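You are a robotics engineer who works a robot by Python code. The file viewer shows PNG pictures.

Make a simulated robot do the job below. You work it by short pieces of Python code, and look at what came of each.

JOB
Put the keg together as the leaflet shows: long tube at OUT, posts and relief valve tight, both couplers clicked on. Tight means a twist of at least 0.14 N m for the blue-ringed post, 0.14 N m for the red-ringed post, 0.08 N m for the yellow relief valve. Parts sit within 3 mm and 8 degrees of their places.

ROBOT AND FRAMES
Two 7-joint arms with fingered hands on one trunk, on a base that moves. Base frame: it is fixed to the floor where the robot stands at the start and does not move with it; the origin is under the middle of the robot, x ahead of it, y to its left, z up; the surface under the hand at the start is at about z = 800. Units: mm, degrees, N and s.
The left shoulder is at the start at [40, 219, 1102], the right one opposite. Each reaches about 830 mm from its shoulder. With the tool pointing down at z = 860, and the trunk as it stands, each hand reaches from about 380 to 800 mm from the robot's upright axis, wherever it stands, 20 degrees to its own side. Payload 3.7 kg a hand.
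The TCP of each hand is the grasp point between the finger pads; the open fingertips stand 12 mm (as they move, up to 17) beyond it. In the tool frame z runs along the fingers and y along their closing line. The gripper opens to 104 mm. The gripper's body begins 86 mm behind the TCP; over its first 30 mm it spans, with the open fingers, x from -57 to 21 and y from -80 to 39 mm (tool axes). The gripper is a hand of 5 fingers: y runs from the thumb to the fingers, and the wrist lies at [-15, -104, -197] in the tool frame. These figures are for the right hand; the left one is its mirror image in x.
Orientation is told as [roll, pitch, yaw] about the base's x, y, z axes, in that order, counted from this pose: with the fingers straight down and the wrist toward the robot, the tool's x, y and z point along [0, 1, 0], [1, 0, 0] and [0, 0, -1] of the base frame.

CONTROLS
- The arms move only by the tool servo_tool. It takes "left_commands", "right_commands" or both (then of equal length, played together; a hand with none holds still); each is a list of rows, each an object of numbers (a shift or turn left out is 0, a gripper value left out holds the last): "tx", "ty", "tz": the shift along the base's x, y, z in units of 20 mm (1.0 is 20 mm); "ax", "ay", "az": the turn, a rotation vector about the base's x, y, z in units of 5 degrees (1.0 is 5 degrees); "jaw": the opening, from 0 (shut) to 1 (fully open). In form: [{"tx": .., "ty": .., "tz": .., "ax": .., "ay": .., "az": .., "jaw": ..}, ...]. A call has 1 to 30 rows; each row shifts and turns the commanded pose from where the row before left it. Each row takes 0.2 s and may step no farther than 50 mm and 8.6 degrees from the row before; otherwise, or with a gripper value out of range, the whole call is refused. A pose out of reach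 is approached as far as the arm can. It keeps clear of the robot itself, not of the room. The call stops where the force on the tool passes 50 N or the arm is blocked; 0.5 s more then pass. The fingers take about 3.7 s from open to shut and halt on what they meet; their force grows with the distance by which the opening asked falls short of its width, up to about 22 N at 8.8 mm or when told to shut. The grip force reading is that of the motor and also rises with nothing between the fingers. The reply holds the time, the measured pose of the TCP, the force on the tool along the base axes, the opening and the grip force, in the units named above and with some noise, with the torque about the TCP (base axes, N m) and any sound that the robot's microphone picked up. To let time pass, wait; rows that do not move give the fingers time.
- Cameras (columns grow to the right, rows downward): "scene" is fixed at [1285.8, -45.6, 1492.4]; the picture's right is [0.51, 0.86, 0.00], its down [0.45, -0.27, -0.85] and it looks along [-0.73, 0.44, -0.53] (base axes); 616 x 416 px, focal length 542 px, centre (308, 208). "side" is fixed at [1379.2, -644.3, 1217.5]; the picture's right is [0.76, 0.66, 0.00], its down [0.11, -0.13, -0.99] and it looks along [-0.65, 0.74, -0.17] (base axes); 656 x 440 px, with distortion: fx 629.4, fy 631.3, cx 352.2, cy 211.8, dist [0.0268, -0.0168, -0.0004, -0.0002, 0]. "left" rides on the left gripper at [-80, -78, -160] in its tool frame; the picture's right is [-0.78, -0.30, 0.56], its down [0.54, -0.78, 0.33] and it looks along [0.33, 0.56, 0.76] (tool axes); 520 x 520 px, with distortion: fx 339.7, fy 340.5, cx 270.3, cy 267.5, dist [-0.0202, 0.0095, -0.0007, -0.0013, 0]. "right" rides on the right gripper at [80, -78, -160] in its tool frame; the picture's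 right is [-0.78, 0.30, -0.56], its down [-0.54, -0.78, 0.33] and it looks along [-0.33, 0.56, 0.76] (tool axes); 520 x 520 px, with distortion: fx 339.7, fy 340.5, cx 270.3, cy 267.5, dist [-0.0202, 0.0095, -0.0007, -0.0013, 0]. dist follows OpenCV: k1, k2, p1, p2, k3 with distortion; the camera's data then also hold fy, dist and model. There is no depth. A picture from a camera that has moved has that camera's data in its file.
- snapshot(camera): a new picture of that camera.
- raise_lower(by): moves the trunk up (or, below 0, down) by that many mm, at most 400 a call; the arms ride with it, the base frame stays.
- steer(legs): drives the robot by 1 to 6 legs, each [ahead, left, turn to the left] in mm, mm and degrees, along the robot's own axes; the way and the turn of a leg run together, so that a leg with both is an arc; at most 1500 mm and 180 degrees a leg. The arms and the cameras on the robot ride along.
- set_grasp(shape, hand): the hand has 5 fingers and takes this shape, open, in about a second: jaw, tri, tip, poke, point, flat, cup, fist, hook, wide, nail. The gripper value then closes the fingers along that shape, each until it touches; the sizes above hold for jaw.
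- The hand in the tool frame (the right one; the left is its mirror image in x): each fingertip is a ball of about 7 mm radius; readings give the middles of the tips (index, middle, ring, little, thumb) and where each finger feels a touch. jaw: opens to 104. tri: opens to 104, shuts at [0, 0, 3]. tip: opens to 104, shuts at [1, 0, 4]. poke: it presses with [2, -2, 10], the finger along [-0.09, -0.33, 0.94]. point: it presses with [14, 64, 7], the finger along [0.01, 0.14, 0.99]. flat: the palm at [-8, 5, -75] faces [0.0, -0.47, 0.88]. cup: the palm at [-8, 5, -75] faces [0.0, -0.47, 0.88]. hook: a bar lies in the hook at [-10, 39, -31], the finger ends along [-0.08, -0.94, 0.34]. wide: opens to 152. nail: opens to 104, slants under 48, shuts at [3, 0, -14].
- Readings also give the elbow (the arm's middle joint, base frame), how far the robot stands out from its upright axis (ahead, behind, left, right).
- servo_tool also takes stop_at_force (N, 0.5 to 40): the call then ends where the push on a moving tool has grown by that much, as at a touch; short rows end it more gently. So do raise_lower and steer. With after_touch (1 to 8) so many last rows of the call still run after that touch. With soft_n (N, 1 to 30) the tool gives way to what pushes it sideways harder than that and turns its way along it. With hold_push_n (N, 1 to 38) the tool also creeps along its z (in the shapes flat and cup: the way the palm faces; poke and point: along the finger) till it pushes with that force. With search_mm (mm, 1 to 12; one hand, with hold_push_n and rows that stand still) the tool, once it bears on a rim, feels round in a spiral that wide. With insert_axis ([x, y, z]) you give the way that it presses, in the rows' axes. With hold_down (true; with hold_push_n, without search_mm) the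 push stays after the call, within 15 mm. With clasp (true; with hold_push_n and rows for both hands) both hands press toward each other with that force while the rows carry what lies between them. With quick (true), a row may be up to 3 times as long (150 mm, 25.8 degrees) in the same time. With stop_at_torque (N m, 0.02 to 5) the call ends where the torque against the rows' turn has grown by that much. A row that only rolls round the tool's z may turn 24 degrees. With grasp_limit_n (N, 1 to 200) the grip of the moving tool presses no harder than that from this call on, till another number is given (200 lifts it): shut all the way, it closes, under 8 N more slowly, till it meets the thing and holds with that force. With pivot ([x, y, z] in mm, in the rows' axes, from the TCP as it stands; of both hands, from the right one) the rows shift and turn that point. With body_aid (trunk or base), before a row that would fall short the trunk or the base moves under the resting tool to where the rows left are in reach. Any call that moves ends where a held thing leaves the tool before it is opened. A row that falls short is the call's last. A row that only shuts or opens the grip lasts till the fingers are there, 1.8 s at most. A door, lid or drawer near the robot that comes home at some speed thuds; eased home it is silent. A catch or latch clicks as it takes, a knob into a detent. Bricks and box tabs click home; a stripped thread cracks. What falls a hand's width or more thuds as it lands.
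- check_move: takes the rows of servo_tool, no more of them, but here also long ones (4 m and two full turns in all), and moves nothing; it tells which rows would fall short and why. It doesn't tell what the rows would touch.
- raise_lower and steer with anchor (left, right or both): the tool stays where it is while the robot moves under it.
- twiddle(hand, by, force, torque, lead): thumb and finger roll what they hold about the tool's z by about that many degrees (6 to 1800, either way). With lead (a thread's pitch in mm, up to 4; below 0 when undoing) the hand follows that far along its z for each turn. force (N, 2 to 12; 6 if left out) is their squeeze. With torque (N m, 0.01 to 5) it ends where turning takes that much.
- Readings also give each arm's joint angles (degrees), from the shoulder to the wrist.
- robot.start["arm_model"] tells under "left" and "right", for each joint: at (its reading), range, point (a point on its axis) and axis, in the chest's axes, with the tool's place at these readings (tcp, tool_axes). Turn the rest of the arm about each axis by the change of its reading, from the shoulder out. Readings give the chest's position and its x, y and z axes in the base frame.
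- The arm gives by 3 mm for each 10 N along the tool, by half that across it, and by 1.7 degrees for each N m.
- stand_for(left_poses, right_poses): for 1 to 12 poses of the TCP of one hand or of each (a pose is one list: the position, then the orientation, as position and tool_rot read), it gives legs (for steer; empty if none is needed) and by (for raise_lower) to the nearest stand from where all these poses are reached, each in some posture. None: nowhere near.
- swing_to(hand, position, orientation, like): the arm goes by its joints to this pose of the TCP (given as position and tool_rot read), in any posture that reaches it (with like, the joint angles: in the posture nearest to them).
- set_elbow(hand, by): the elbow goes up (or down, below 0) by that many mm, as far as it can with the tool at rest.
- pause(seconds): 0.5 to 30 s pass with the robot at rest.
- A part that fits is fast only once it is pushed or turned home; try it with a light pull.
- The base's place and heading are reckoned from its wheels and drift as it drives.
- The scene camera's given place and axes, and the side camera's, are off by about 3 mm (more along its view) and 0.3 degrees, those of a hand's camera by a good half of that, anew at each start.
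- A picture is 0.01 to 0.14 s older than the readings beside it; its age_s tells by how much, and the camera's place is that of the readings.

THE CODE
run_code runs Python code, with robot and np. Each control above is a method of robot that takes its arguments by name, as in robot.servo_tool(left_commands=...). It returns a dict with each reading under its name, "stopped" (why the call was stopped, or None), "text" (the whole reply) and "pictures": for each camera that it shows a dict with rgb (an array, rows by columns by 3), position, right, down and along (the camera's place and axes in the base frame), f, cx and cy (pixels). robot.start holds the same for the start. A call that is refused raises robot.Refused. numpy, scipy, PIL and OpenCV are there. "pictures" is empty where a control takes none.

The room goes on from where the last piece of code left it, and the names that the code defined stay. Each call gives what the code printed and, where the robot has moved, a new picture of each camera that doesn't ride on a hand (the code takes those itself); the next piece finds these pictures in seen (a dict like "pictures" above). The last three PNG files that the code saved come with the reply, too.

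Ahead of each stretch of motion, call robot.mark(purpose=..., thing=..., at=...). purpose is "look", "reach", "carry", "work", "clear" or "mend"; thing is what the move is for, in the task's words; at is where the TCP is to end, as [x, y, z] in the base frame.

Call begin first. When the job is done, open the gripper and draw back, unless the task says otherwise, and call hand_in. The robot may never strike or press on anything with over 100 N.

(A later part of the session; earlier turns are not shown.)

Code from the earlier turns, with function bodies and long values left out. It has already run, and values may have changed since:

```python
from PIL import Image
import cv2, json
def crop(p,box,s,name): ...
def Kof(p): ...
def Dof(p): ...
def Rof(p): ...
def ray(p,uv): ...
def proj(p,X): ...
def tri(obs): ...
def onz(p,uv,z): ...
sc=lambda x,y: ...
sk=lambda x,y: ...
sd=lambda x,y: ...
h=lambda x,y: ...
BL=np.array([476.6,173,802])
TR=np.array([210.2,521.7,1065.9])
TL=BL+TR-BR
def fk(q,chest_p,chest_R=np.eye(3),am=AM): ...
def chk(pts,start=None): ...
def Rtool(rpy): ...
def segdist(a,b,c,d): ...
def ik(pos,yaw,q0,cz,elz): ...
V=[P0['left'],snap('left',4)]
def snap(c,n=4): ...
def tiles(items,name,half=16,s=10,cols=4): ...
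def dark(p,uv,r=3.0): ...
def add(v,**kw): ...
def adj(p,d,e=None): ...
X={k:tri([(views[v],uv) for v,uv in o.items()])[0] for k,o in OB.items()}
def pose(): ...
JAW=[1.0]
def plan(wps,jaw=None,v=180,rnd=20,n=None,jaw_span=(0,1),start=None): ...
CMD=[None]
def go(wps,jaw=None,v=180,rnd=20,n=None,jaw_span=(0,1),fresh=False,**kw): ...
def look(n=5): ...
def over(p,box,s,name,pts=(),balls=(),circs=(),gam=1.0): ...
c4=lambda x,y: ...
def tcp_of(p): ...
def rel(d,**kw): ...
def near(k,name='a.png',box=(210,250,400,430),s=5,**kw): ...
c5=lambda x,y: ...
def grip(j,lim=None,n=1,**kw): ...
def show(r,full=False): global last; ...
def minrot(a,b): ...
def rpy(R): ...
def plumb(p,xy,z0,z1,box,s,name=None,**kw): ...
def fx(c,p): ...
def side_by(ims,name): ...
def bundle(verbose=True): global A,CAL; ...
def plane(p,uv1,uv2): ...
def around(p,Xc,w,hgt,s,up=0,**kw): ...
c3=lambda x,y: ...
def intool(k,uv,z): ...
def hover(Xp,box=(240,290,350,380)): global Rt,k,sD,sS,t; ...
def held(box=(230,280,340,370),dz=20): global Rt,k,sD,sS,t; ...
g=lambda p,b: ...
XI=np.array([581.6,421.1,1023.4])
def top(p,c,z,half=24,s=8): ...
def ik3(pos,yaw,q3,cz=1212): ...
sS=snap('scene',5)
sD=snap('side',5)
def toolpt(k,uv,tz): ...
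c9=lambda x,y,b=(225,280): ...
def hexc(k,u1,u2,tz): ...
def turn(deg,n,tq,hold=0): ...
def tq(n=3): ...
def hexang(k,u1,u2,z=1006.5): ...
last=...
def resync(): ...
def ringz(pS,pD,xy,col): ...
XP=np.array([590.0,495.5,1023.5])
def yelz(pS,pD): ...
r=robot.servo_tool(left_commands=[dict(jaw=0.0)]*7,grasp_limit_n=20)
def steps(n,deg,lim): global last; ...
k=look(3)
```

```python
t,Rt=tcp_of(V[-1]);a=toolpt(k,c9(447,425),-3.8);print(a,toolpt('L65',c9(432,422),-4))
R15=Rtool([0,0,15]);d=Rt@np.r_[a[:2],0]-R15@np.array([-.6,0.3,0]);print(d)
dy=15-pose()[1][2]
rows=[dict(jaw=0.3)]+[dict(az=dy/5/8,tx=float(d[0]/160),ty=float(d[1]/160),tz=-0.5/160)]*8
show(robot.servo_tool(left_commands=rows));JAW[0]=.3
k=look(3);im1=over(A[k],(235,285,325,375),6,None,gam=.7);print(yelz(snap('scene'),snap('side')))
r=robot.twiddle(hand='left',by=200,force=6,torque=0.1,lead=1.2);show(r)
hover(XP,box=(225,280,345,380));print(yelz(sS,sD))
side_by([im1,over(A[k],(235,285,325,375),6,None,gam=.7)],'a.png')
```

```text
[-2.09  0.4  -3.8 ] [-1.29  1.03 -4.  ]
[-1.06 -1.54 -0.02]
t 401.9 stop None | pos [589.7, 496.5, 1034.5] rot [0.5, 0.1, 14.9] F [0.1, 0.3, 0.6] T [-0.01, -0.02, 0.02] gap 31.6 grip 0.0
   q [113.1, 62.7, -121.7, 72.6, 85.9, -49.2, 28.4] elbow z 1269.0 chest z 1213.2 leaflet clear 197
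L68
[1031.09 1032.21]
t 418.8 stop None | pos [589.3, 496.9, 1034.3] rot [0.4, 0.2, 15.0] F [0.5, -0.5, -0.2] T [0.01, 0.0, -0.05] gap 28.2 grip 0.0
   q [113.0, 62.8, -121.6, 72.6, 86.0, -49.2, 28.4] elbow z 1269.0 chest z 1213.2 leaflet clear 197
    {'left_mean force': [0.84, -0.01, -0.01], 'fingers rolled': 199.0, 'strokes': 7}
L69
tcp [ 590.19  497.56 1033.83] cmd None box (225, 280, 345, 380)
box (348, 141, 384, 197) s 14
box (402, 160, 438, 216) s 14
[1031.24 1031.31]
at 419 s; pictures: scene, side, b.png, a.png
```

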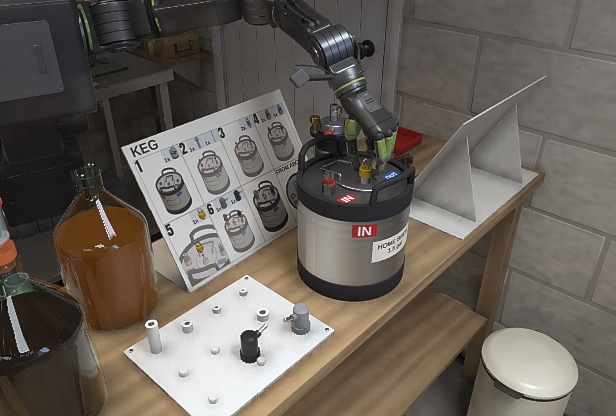

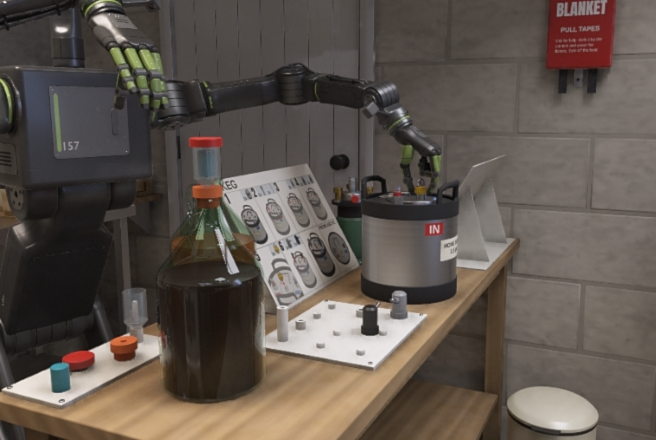

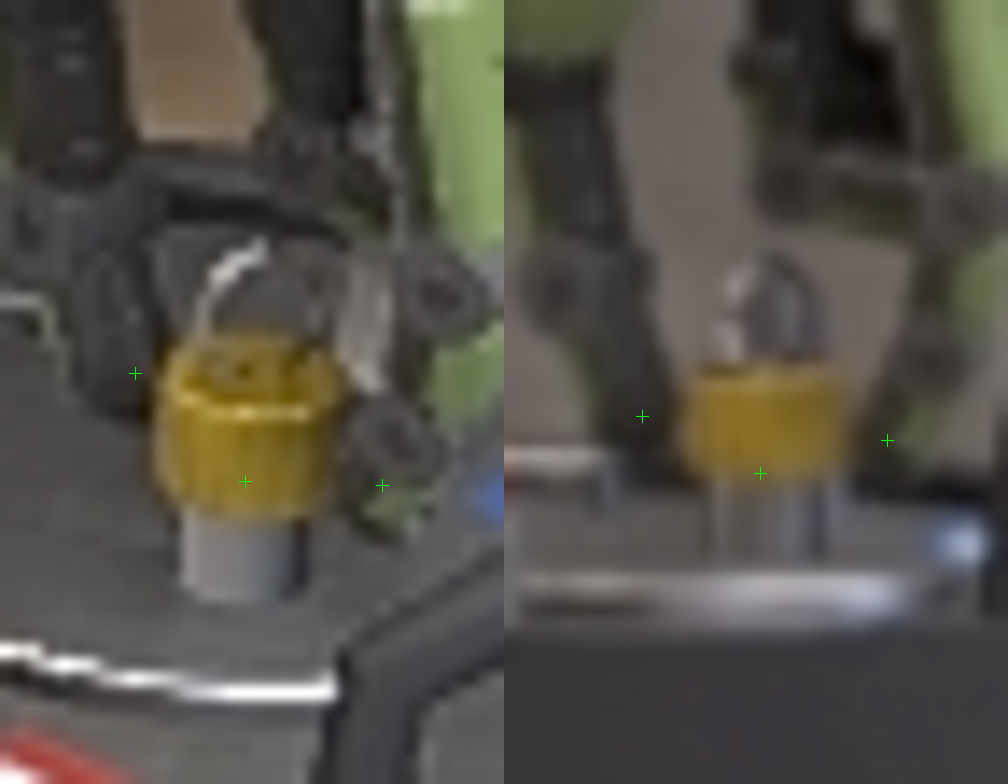

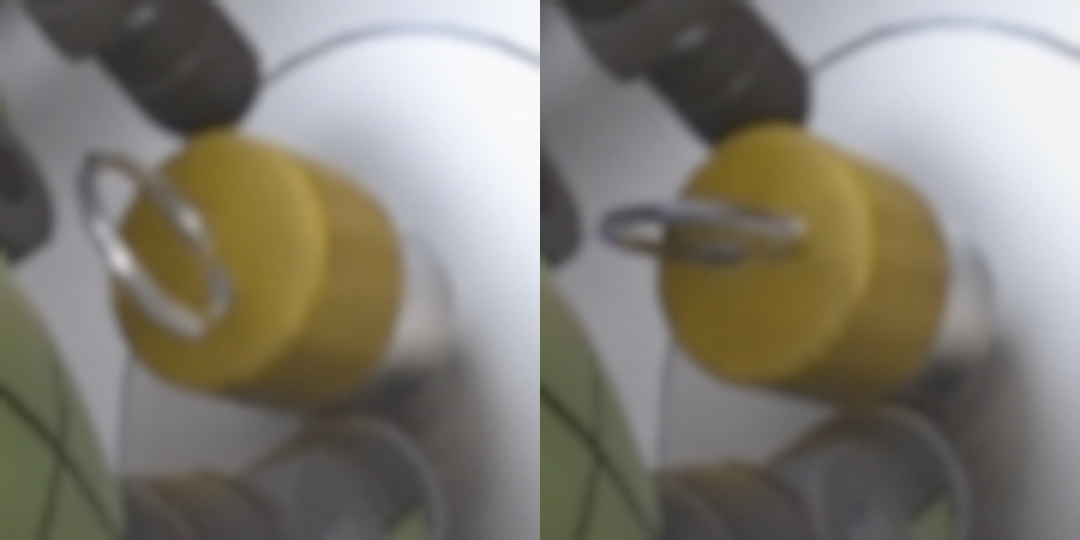

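```python
r=robot.servo_tool(left_commands=[dict(jaw=0.0)]*6,grasp_limit_n=20);JAW[0]=0;show(r)
steps(9,4,0.12)
tq(4)
k=look(3);near(k,box=(225,280,345,380),s=7)
```

```text
t 421.1 stop None | pos [591.0, 497.7, 1034.8] rot [0.4, 0.2, 15.0] F [-0.4, 0.7, -0.1] T [-0.02, 0.02, 0.02] gap 21.1 grip 20.1
   q [113.0, 62.8, -121.6, 72.6, 86.0, -49.2, 28.4] elbow z 1269.0 chest z 1213.2 leaflet clear 197
    {'left_mean force': [-0.1, 0.19, 0.36], 'left_touch': [[-0.9, 11.5, 2.6], None, None, None, [-0.2, -11.9, 1.1]]}
11.1 T -0.01 [-1.6, 1.7, 0.6] tips 0.3 0.1 20.1 {'left_touch': [[-0.5, 11.7, 2.6], None, None, None, [-0.5, -11.9, 2.1]]}
7.2 T 0.07 [0.3, 1.1, 1.8] tips 0.3 0.1 20.1 {'left_touch': [[-0.6, 12.5, 3.1], None, None, None, [0.0, -11.9, 1.9]]}
3.3 T 0.05 [0.5, 1.8, 0.1] tips 0.3 -0.5 19.3 {'left_touch': [[-1.0, 12.0, 2.5], None, None, None, [-1.0, -12.0, 1.7]]}
-0.9 T 0.09 [-0.3, 1.4, 1.6] tips 0.3 -0.5 19.9 {'left_touch': [[-1.1, 11.5, 2.7], None, None, None, [-0.6, -11.9, 2.4]]}
-4.6 T 0.12 [1.2, 0.7, 1.7] tips 0.3 -1.5 20.0 {'left_touch': [[-0.7, 12.4, 3.2], None, None, None, [-0.9, -12.5, 1.6]]}
Tz [0.06, 0.1, 0.09, 0.11] 0.09 [1.46, 0.34, 1.62] 20.4
L70
at 427 s; pictures: scene, side, a.png
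```

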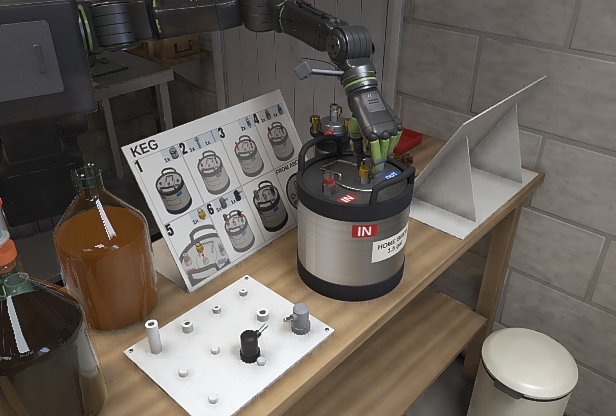

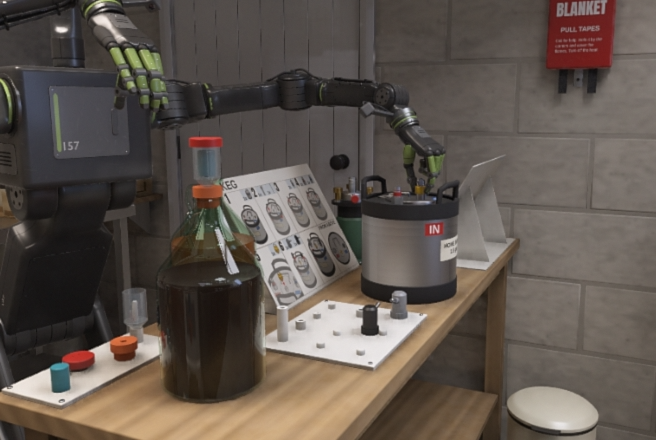

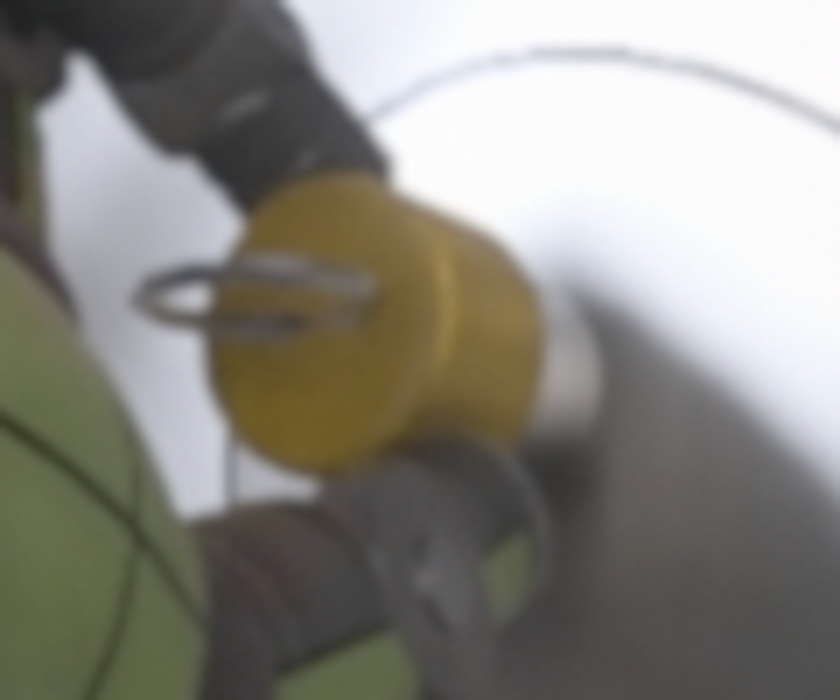

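```python
steps(2,4,0.16)
tq(4)
```

```text
-8.8 T 0.17 [0.4, 0.6, 1.5] tips 0.3 -1.5 20.5 {'left_touch': [[-0.8, 11.3, 3.0], None, None, None, [0.2, -11.0, 2.5]]}
Tz [0.14, 0.11, 0.1, 0.14] 0.1225 [-1.25, 0.37, -0.16] 19.9
at 430 s; pictures: scene, side
```

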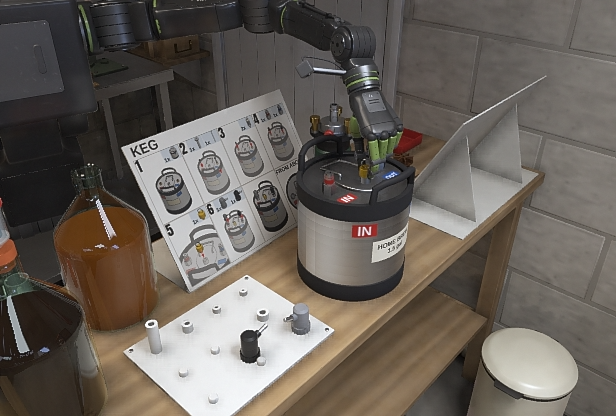

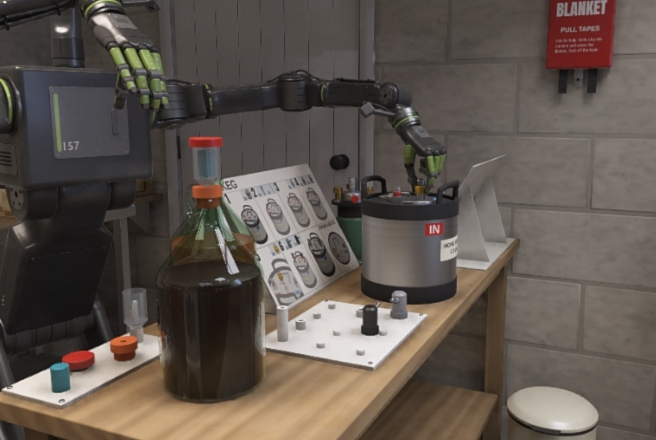

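```python
def leaf(p,u0,u1,v0,v1,W=500):
    H=int(W*(v1-v0)/(u1-u0)*0.72);u,v=np.meshgrid(np.linspace(u0,u1,W),np.linspace(v0,v1,H))
    Xw=TL+u[...,None]*(TR-TL)+v[...,None]*(BL-TL)
    uv=proj(p,Xw.reshape(-1,3)).reshape(H,W,2).astype(np.float32)-0.5
    im=cv2.remap(p['rgb'],uv[...,0],uv[...,1],cv2.INTER_LANCZOS4).astype(float)
    return Image.fromarray(np.clip(255*(im/np.percentile(im,98))**.8,0,255).astype(np.uint8))
sS=snap('scene',8);sD=snap('side',8)
side_by([leaf(sS,.27,.75,.56,.85,900),leaf(sD,.74,1,.58,.98,500)],'a.png')
print(X['grey'],X['black'])
side_by([top(A['L9'],X['grey'],843,half=50,s=4),top(A['L14'],X['grey'],843,half=50,s=4),top(A['L9'],X['black'],843,half=50,s=4),top(A['L3'],X['black'],843,half=50,s=4)],'b.png')
```

```text
[674.54 308.1  856.47] [685.66 203.78 856.9 ]
at 430 s; pictures: a.png, b.png
```

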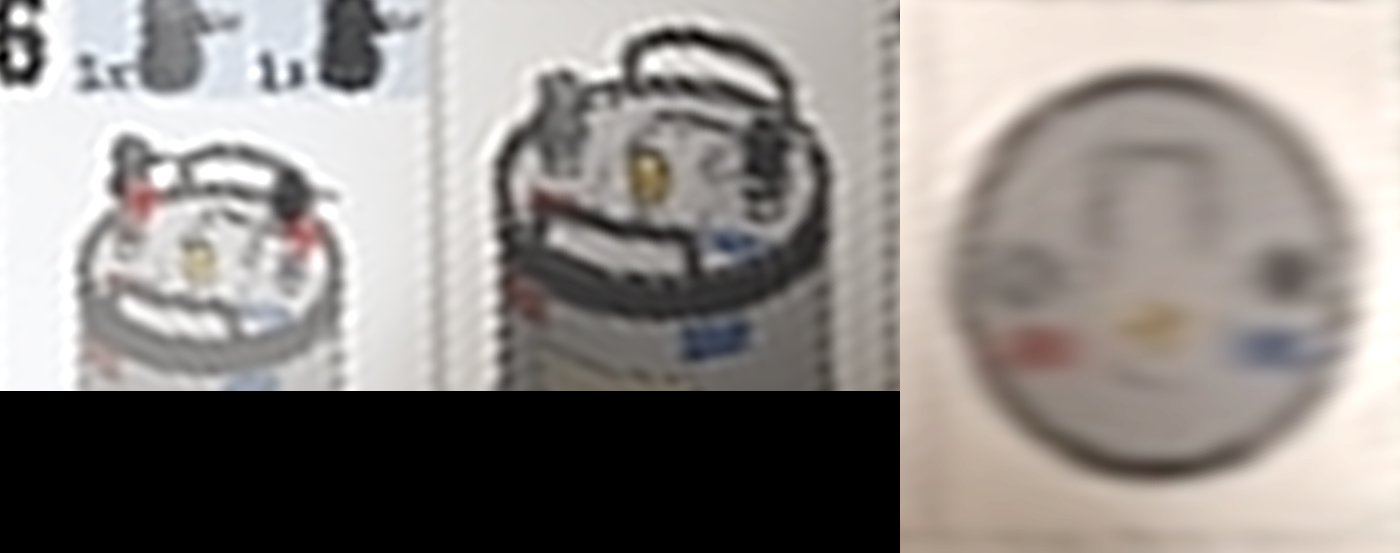

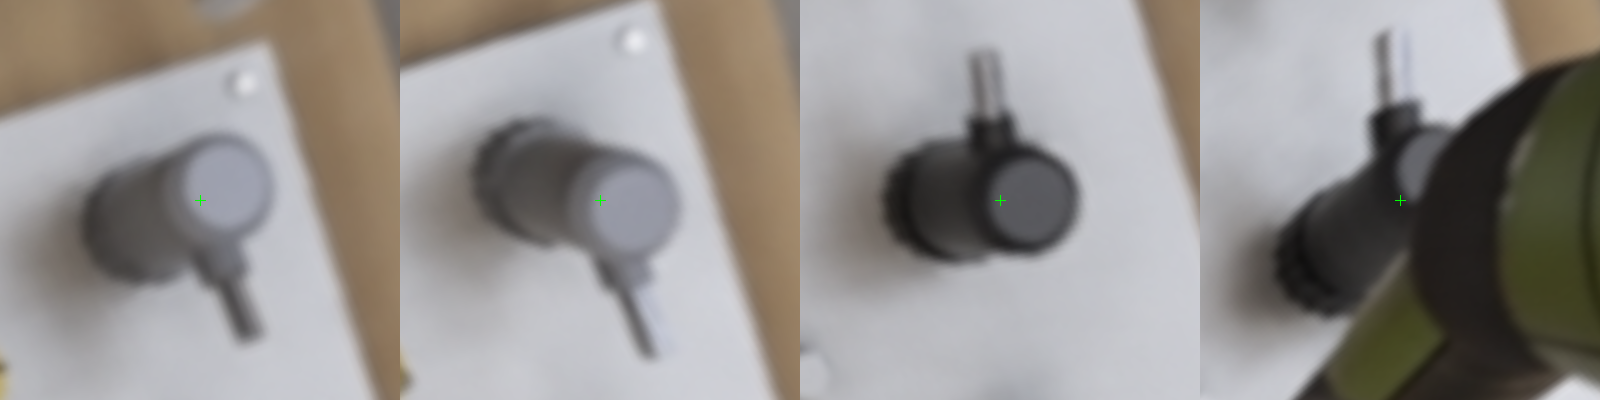

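```python
robot.mark(purpose='clear',thing='yellow relief valve',at=[590,497,1100])
grip(0.33,n=1)
resync();c=CMD[0].copy();p=np.array([675.2,308.5])
robot.mark(purpose='reach',thing='grey coupler',at=[p[0],p[1],846])
go([(c[0],c[1],1125,c[5]),(p[0],p[1]+15,1105,0),(p[0],p[1],980,0),(p[0],p[1],900,0)],v=170,rnd=35,jaw=0.7,jaw_span=(0.5,1))
show(robot.set_grasp(shape='tri',hand='left'));JAW[0]=1
hover(X['grey'],box=(255,285,375,395))
```

```text
t 431.6 stop None | pos [589.2, 497.1, 1035.6] rot [0.3, 0.3, -9.0] F [0.6, -0.8, 0.2] T [0.01, 0.0, 0.03] gap 34.5 grip 0.0
   q [105.2, 63.4, -110.9, 62.7, 107.6, -50.6, -14.5] elbow z 1246.0 chest z 1213.0 leaflet clear 181
    {'left_mean force': [-0.51, 0.2, 0.01]}
   tips [[-0.3, 25.2, 3.8], [9.0, -3.3, -47.9], [0.9, -25.3, 3.0]]
cmd [ 589.82  497.15 1035.16    0.      0.     -9.  ]
t 436.2 stop None | pos [673.9, 309.8, 899.9] rot [0.3, 0.3, -0.1] F [-0.9, 0.9, -0.1] T [-0.01, -0.03, 0.01] gap 72.6 grip 0.0
   q [92.4, 35.7, -121.5, 59.1, 86.6, -32.2, 33.6] elbow z 1214.4 chest z 1214.7 leaflet clear 151
t 437.1 stop None | pos [673.5, 309.4, 900.3] rot [0.3, 0.3, -0.1] F [0.6, 0.2, -0.2] T [-0.04, 0.02, 0.03] gap 94.9 grip 0.0
   q [92.5, 35.8, -121.6, 59.3, 86.4, -32.2, 33.9] elbow z 1214.4 chest z 1214.7 leaflet clear 151
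L71
tcp [676.28 308.88 899.6 ] cmd [675.2 308.5 900.    0.    0.    0. ] box (255, 285, 375, 395)
box (283, 274, 319, 330) s 14
box (381, 259, 417, 315) s 14
at 442 s; pictures: scene, side, a.png, b.png
```

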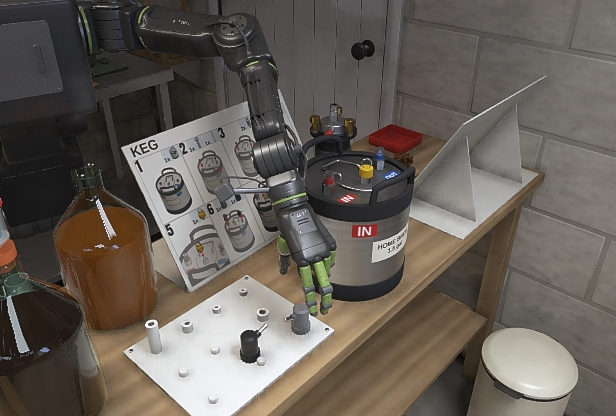

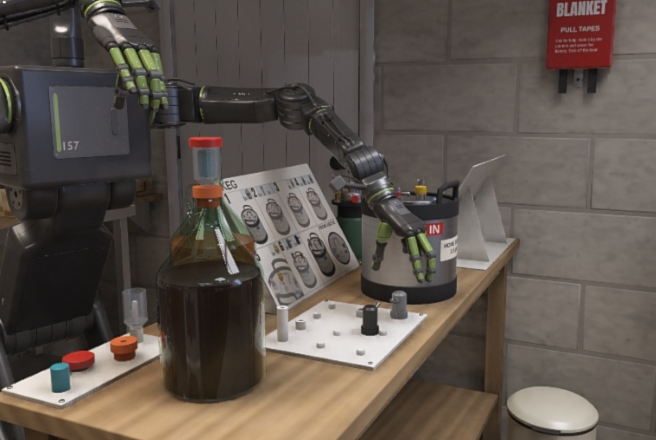

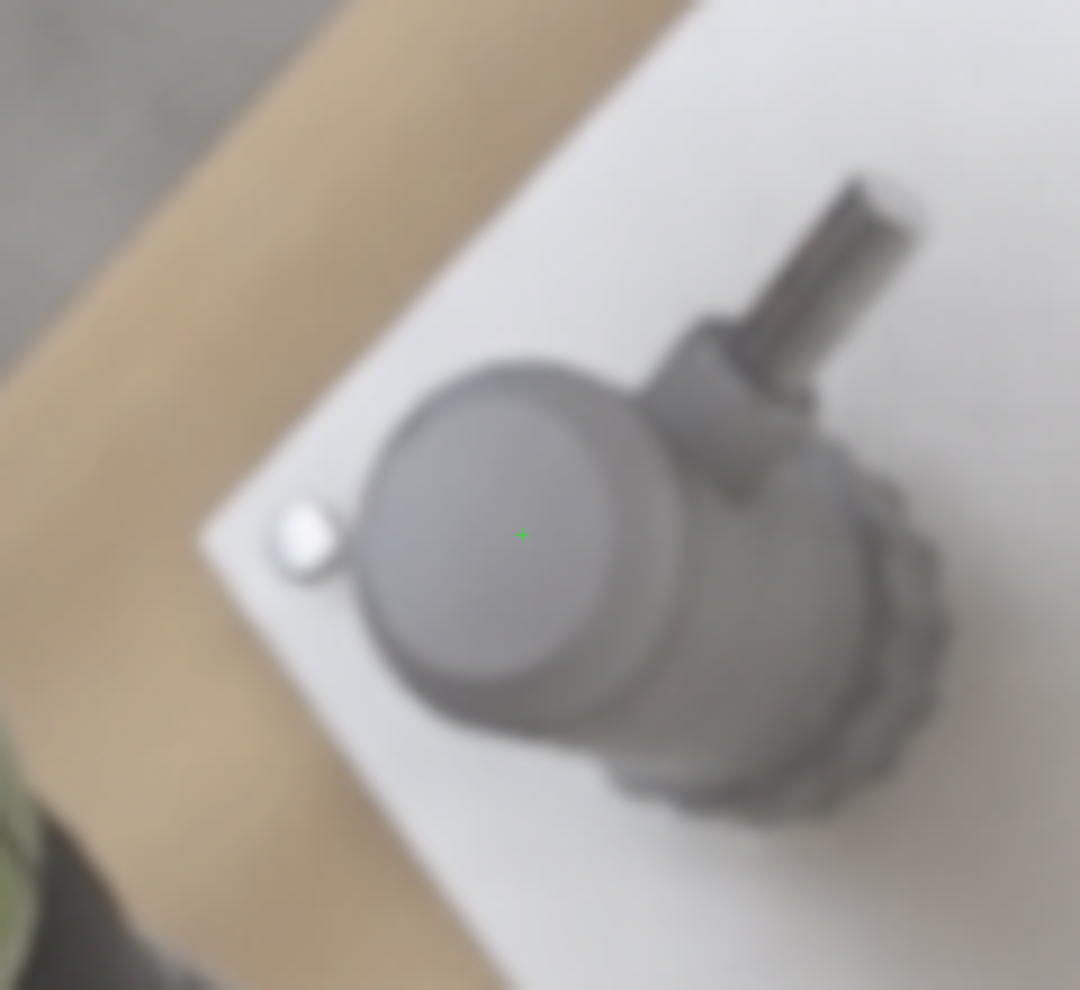

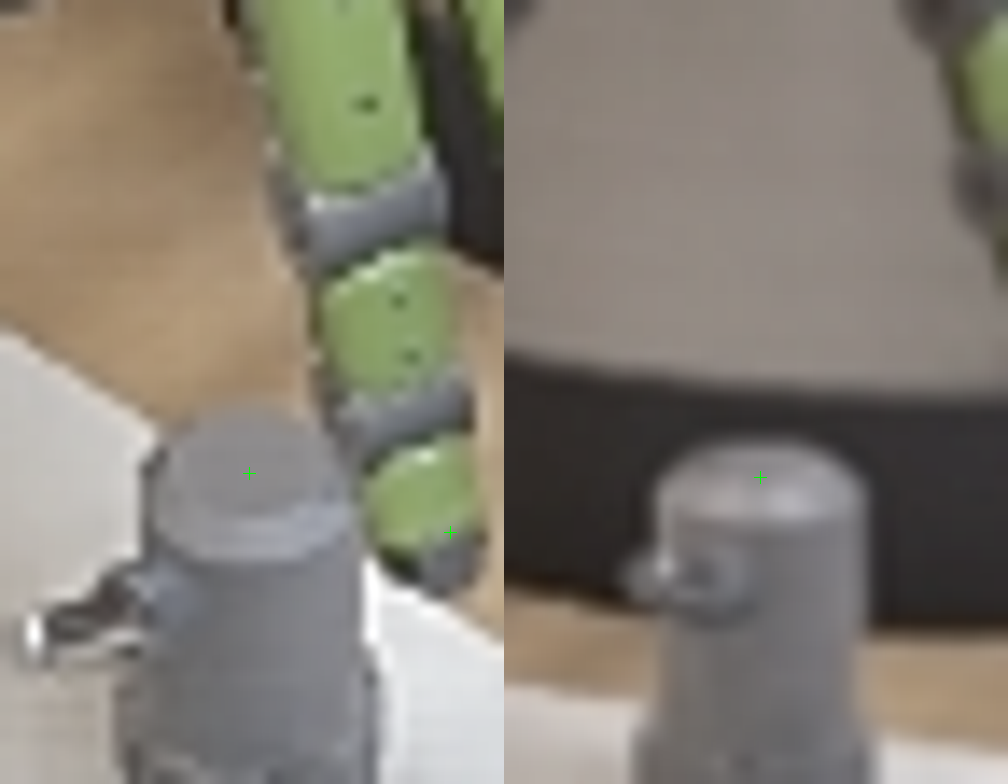

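```python
uv=(255+487/9,285+538/9);Xg,res=tri([(A[k],uv),(A['S'],(283+250/14,274+463/14)),(A['D'],(381+(762-504)/14,259+461/14))]);print(Xg,res)
a=intool(k,uv,Xg[2])[1];print(a)
b1,b2=onz(A[k],(255+770/9,285+365/9),845),onz(A[k],(255+888/9,285+205/9),845);print('barb',np.degrees(np.arctan2(*(b2-b1)[1::-1])),b2-Xg)
d=Rt@np.r_[a[:2]-np.array([-.4,0]),0];print(d);assert np.linalg.norm(d)<4
c=CMD[0].copy()
go([(c[0]+d[0],c[1]+d[1],885,0),(c[0]+d[0],c[1]+d[1],845,0)],n=11,rnd=6,stop_at_force=4,jaw=0.42)
k=look(3);im1=over(A[k],(215,255,345,385),5,None,gam=.7)
if not last['stopped']: grip(0.0,14,n=4)
k=look(3);side_by([im1,over(A[k],(215,255,345,385),5,None,gam=.7)],'a.png');print(tcp_of(V[-1])[0])
```

```text
[674.52 308.86 858.63] [array([ 1.5, -0.3]), array([ 0.4, -0.4]), array([0.1, 0. ])]
[ 0.74 -1.19 40.99]
barb -65.35158161444089 [ 12.48 -33.68 -13.63]
[-1.19  1.14  0.02]
t 446.9 stop None | pos [673.6, 309.8, 845.0] rot [0.3, 0.3, -0.1] F [0.2, 0.4, -0.1] T [0.0, 0.03, 0.01] gap 43.9 grip 0.0
   q [86.4, 32.9, -123.1, 53.6, 87.3, -26.5, 33.4] elbow z 1185.3 chest z 1210.4 leaflet clear 123
L72
t 449.2 stop None | pos [673.6, 309.8, 845.0] rot [0.3, 0.3, -0.1] F [-0.5, -0.7, 0.2] T [0.0, 0.05, -0.03] gap 22.4 grip 14.0
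   q [86.4, 32.9, -123.1, 53.6, 87.3, -26.6, 33.5] elbow z 1185.3 chest z 1210.4 leaflet clear 123
    {'left_mean force': [-0.15, -0.17, 0.11], 'left_touch': [[-5.5, 12.1, 4.1], [6.5, 12.8, 2.8], None, None, [-0.5, -12.5, 2.0]]}
   tips [[-8.2, 17.5, 3.9], [9.1, 17.6, 3.1], [-0.2, -18.7, 1.7]]
L73
[674.2  309.89 843.68]
at 449 s; pictures: scene, side, a.png
```

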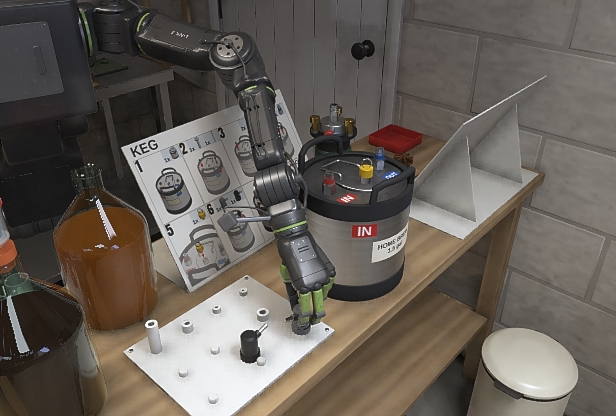

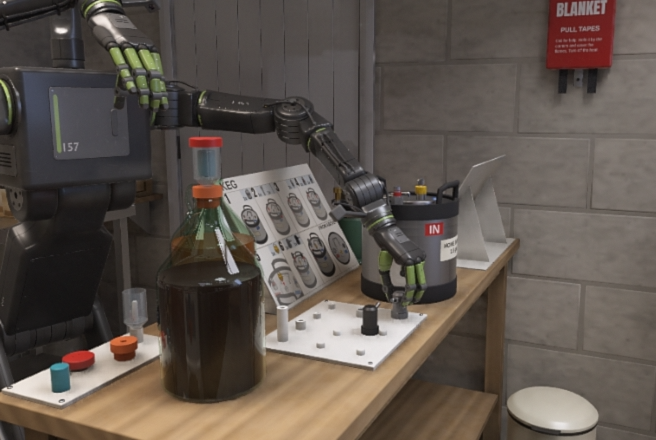

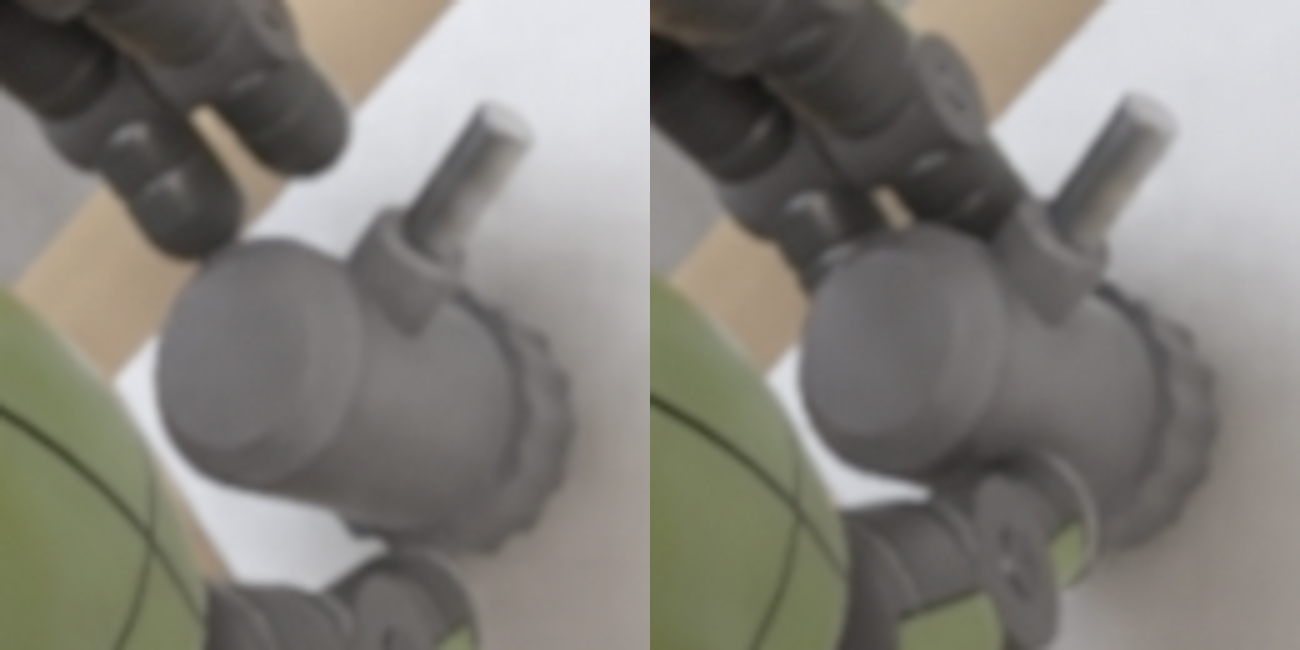

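```python
robot.mark(purpose='carry',thing='grey coupler',at=[582.3,421,1072])
rel([0,0,20],n=4)
tc=last.get('left_touch');assert tc and tc[0] and tc[1] and tc[4]
c=CMD[0].copy()
go([(c[0],c[1]-5,1030,0),(c[0]-15,c[1]+15,1135,25),(582.5,420.7,1130,84),(582.5,420.7,1091,84)],n=30,rnd=30)
hover(XI+[0,0,23],box=(225,260,345,380))
```

```text
t 450.5 stop None | pos [673.7, 309.9, 864.4] rot [0.3, 0.3, -0.1] F [-0.3, -0.6, -0.2] T [0.03, -0.01, -0.01] gap 22.4 grip 14.6
   q [88.8, 34.1, -122.5, 55.9, 86.9, -28.7, 33.6] elbow z 1195.9 chest z 1210.4 leaflet clear 133
    {'left_touch': [[-6.7, 13.0, 3.5], [7.8, 13.1, 4.3], None, None, [0.8, -12.3, 1.6]]}
t 456.9 stop None | pos [581.7, 421.2, 1090.0] rot [0.4, 0.2, 83.8] F [-0.1, -0.2, -0.5] T [0.01, -0.03, 0.02] gap 21.6 grip 13.3
   q [117.2, 38.6, -126.0, 67.8, 80.9, -92.6, 106.1] elbow z 1321.0 chest z 1212.6 leaflet clear 229
    {'left_touch': [[-6.7, 13.4, 3.8], [8.3, 12.0, 2.9], None, None, [0.3, -12.5, 2.9]]}
L74
tcp [ 581.67  421.48 1089.2 ] cmd [ 582.5  420.7 1091.     0.     0.    84. ] box (225, 260, 345, 380)
box (311, 138, 347, 194) s 14
box (379, 152, 415, 208) s 14
at 457 s; pictures: scene, side, a.png, b.png
```

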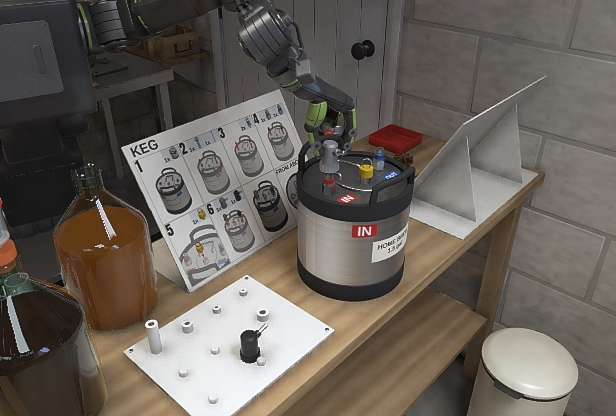

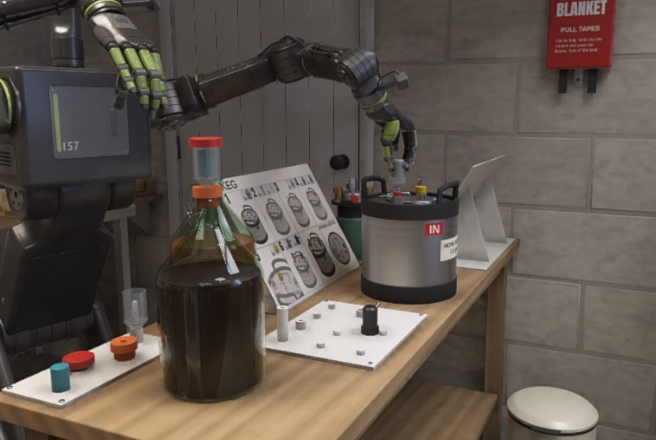

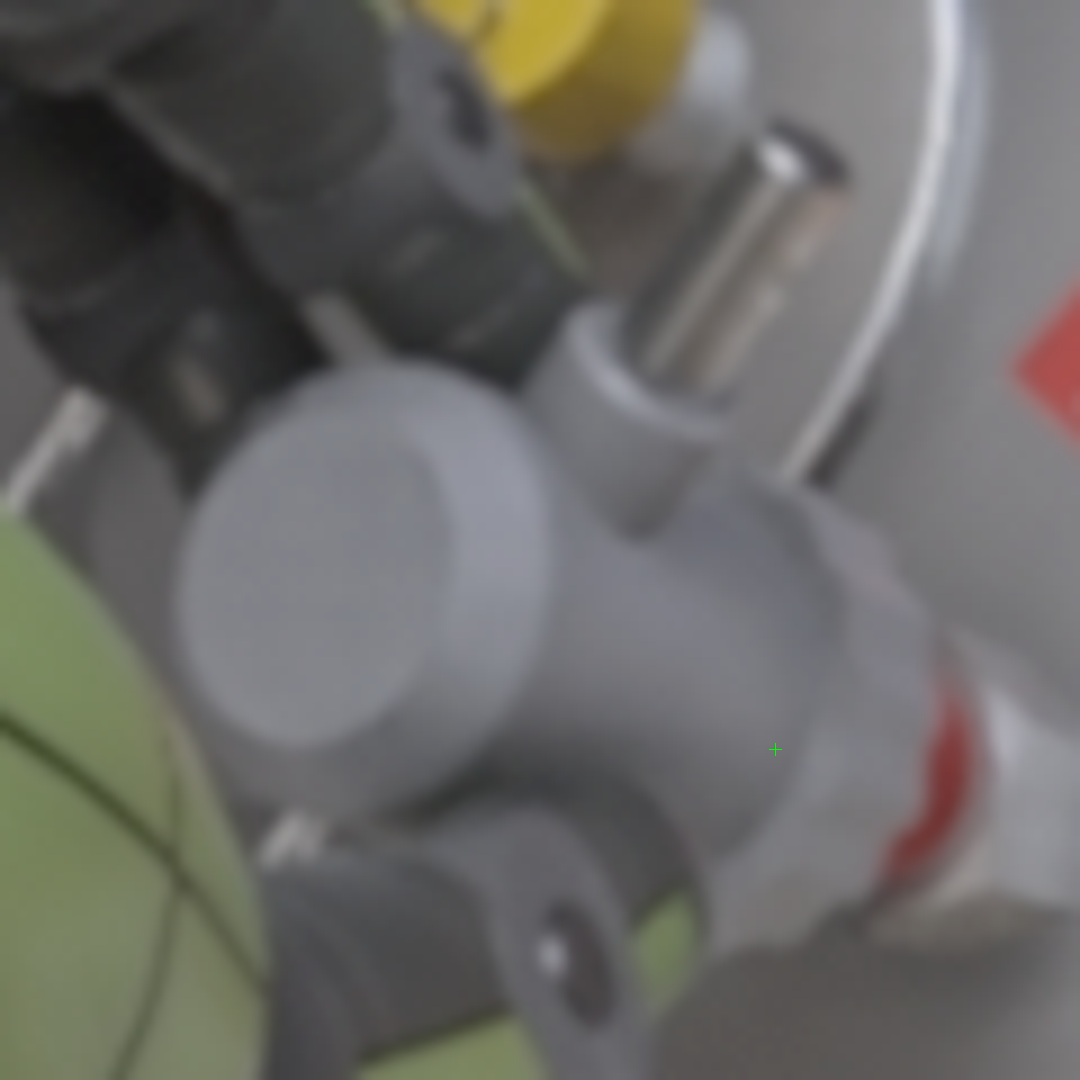

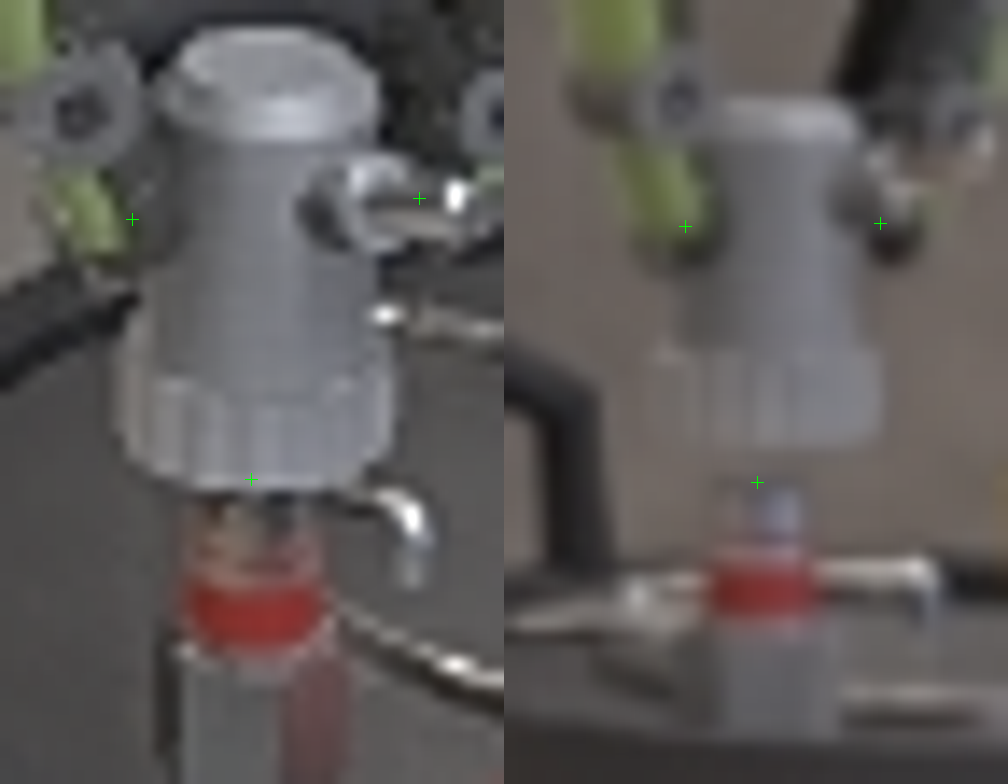

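```python
a=toolpt(k,(225+320/9,260+580/9),-14.3);print(a)
def T2B(x): return t+Rt@np.array(x,float)
over(A[k],(255,295,365,385),9,'a.png',gam=.7,circs=[(T2B([0,0,36.3]),16.5),(T2B([0,0,24]),14),(T2B([0,0,62]),8.7),(T2B([0,0,64]),11)])
over(A['L73'],(255,295,365,385),9,'b.png',gam=.7,circs=[(tcp_of(V[73])[0]+tcp_of(V[73])[1]@np.array([0,0,36.3]),16.5)])
```

```text
[  0.06   0.93 -14.3 ]
at 457 s; pictures: a.png, b.png
```

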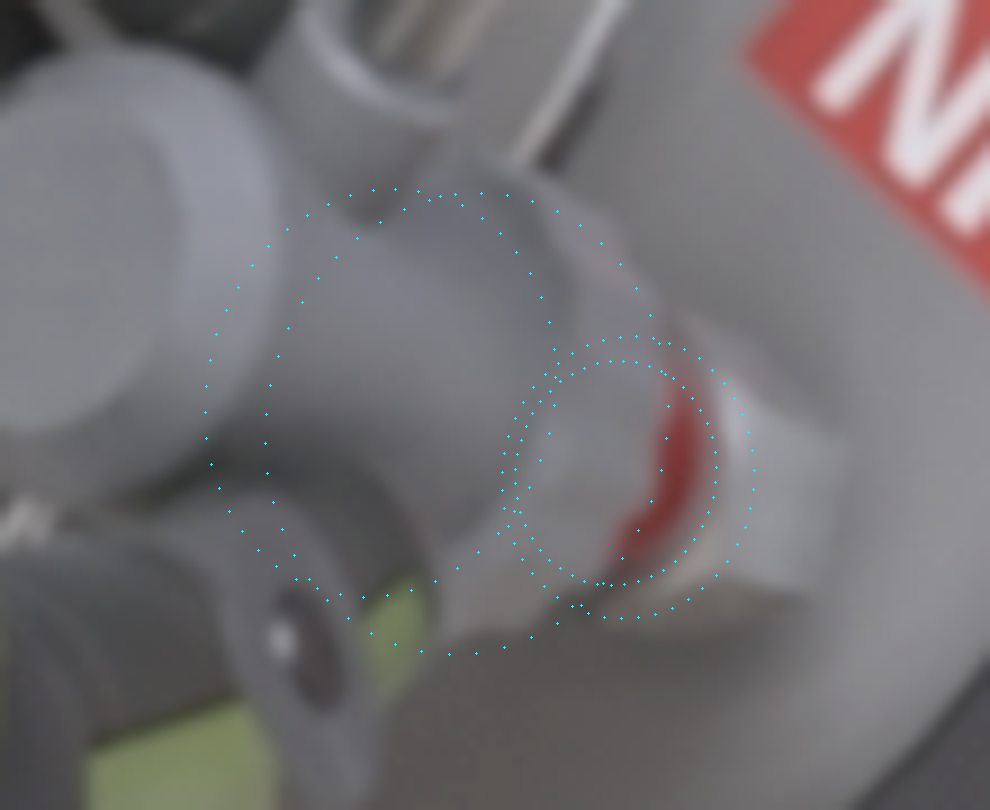

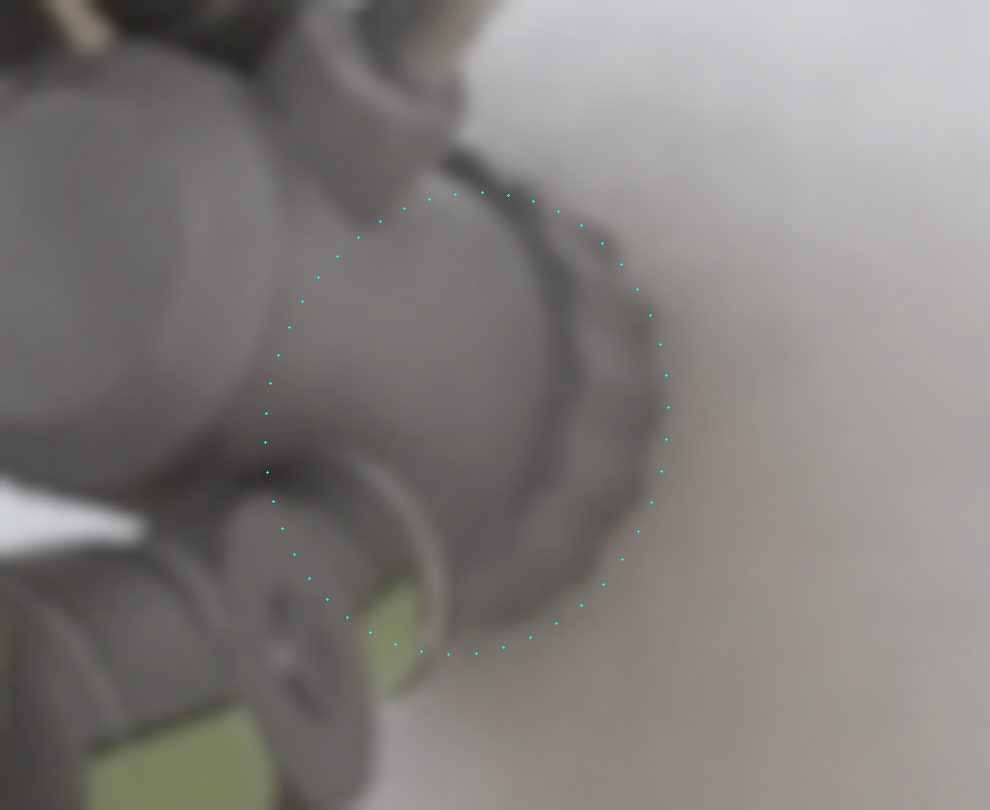

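```python
rel([-0.3,0,-26],n=14,stop_at_force=1.8)
hover(XI+[0,0,23],box=(225,260,345,380))
```

```text
t 459.0 stop stopped in row 8 (left hand): the force on the tool changed by as much as was asked; the commanded pose now lies on the row's line, as far along as the tool got | pos [582.8, 420.0, 1080.6] rot [0.4, 0.1, 83.8] F [0.6, 0.4, -0.2] T [0.01, 0.0, 0.01] gap 21.4 grip 14.3
   q [116.1, 38.6, -125.8, 67.9, 80.5, -91.9, 106.9] elbow z 1318.0 chest z 1212.8 leaflet clear 226
    {'left_touch': [[-5.9, 13.1, 5.1], [7.5, 12.4, 2.7], None, None, [-0.1, -13.7, 2.5]], 'stopped in row 8 (left hand)': "the force on the tool changed by as much as was asked; the commanded pose now lies on the row's line, as far along as the tool got"}
L75
tcp [ 583.35  419.55 1081.11] cmd None box (225, 260, 345, 380)
box (311, 138, 347, 194) s 14
box (379, 152, 415, 208) s 14
at 459 s; pictures: scene, side, a.png, b.png
```

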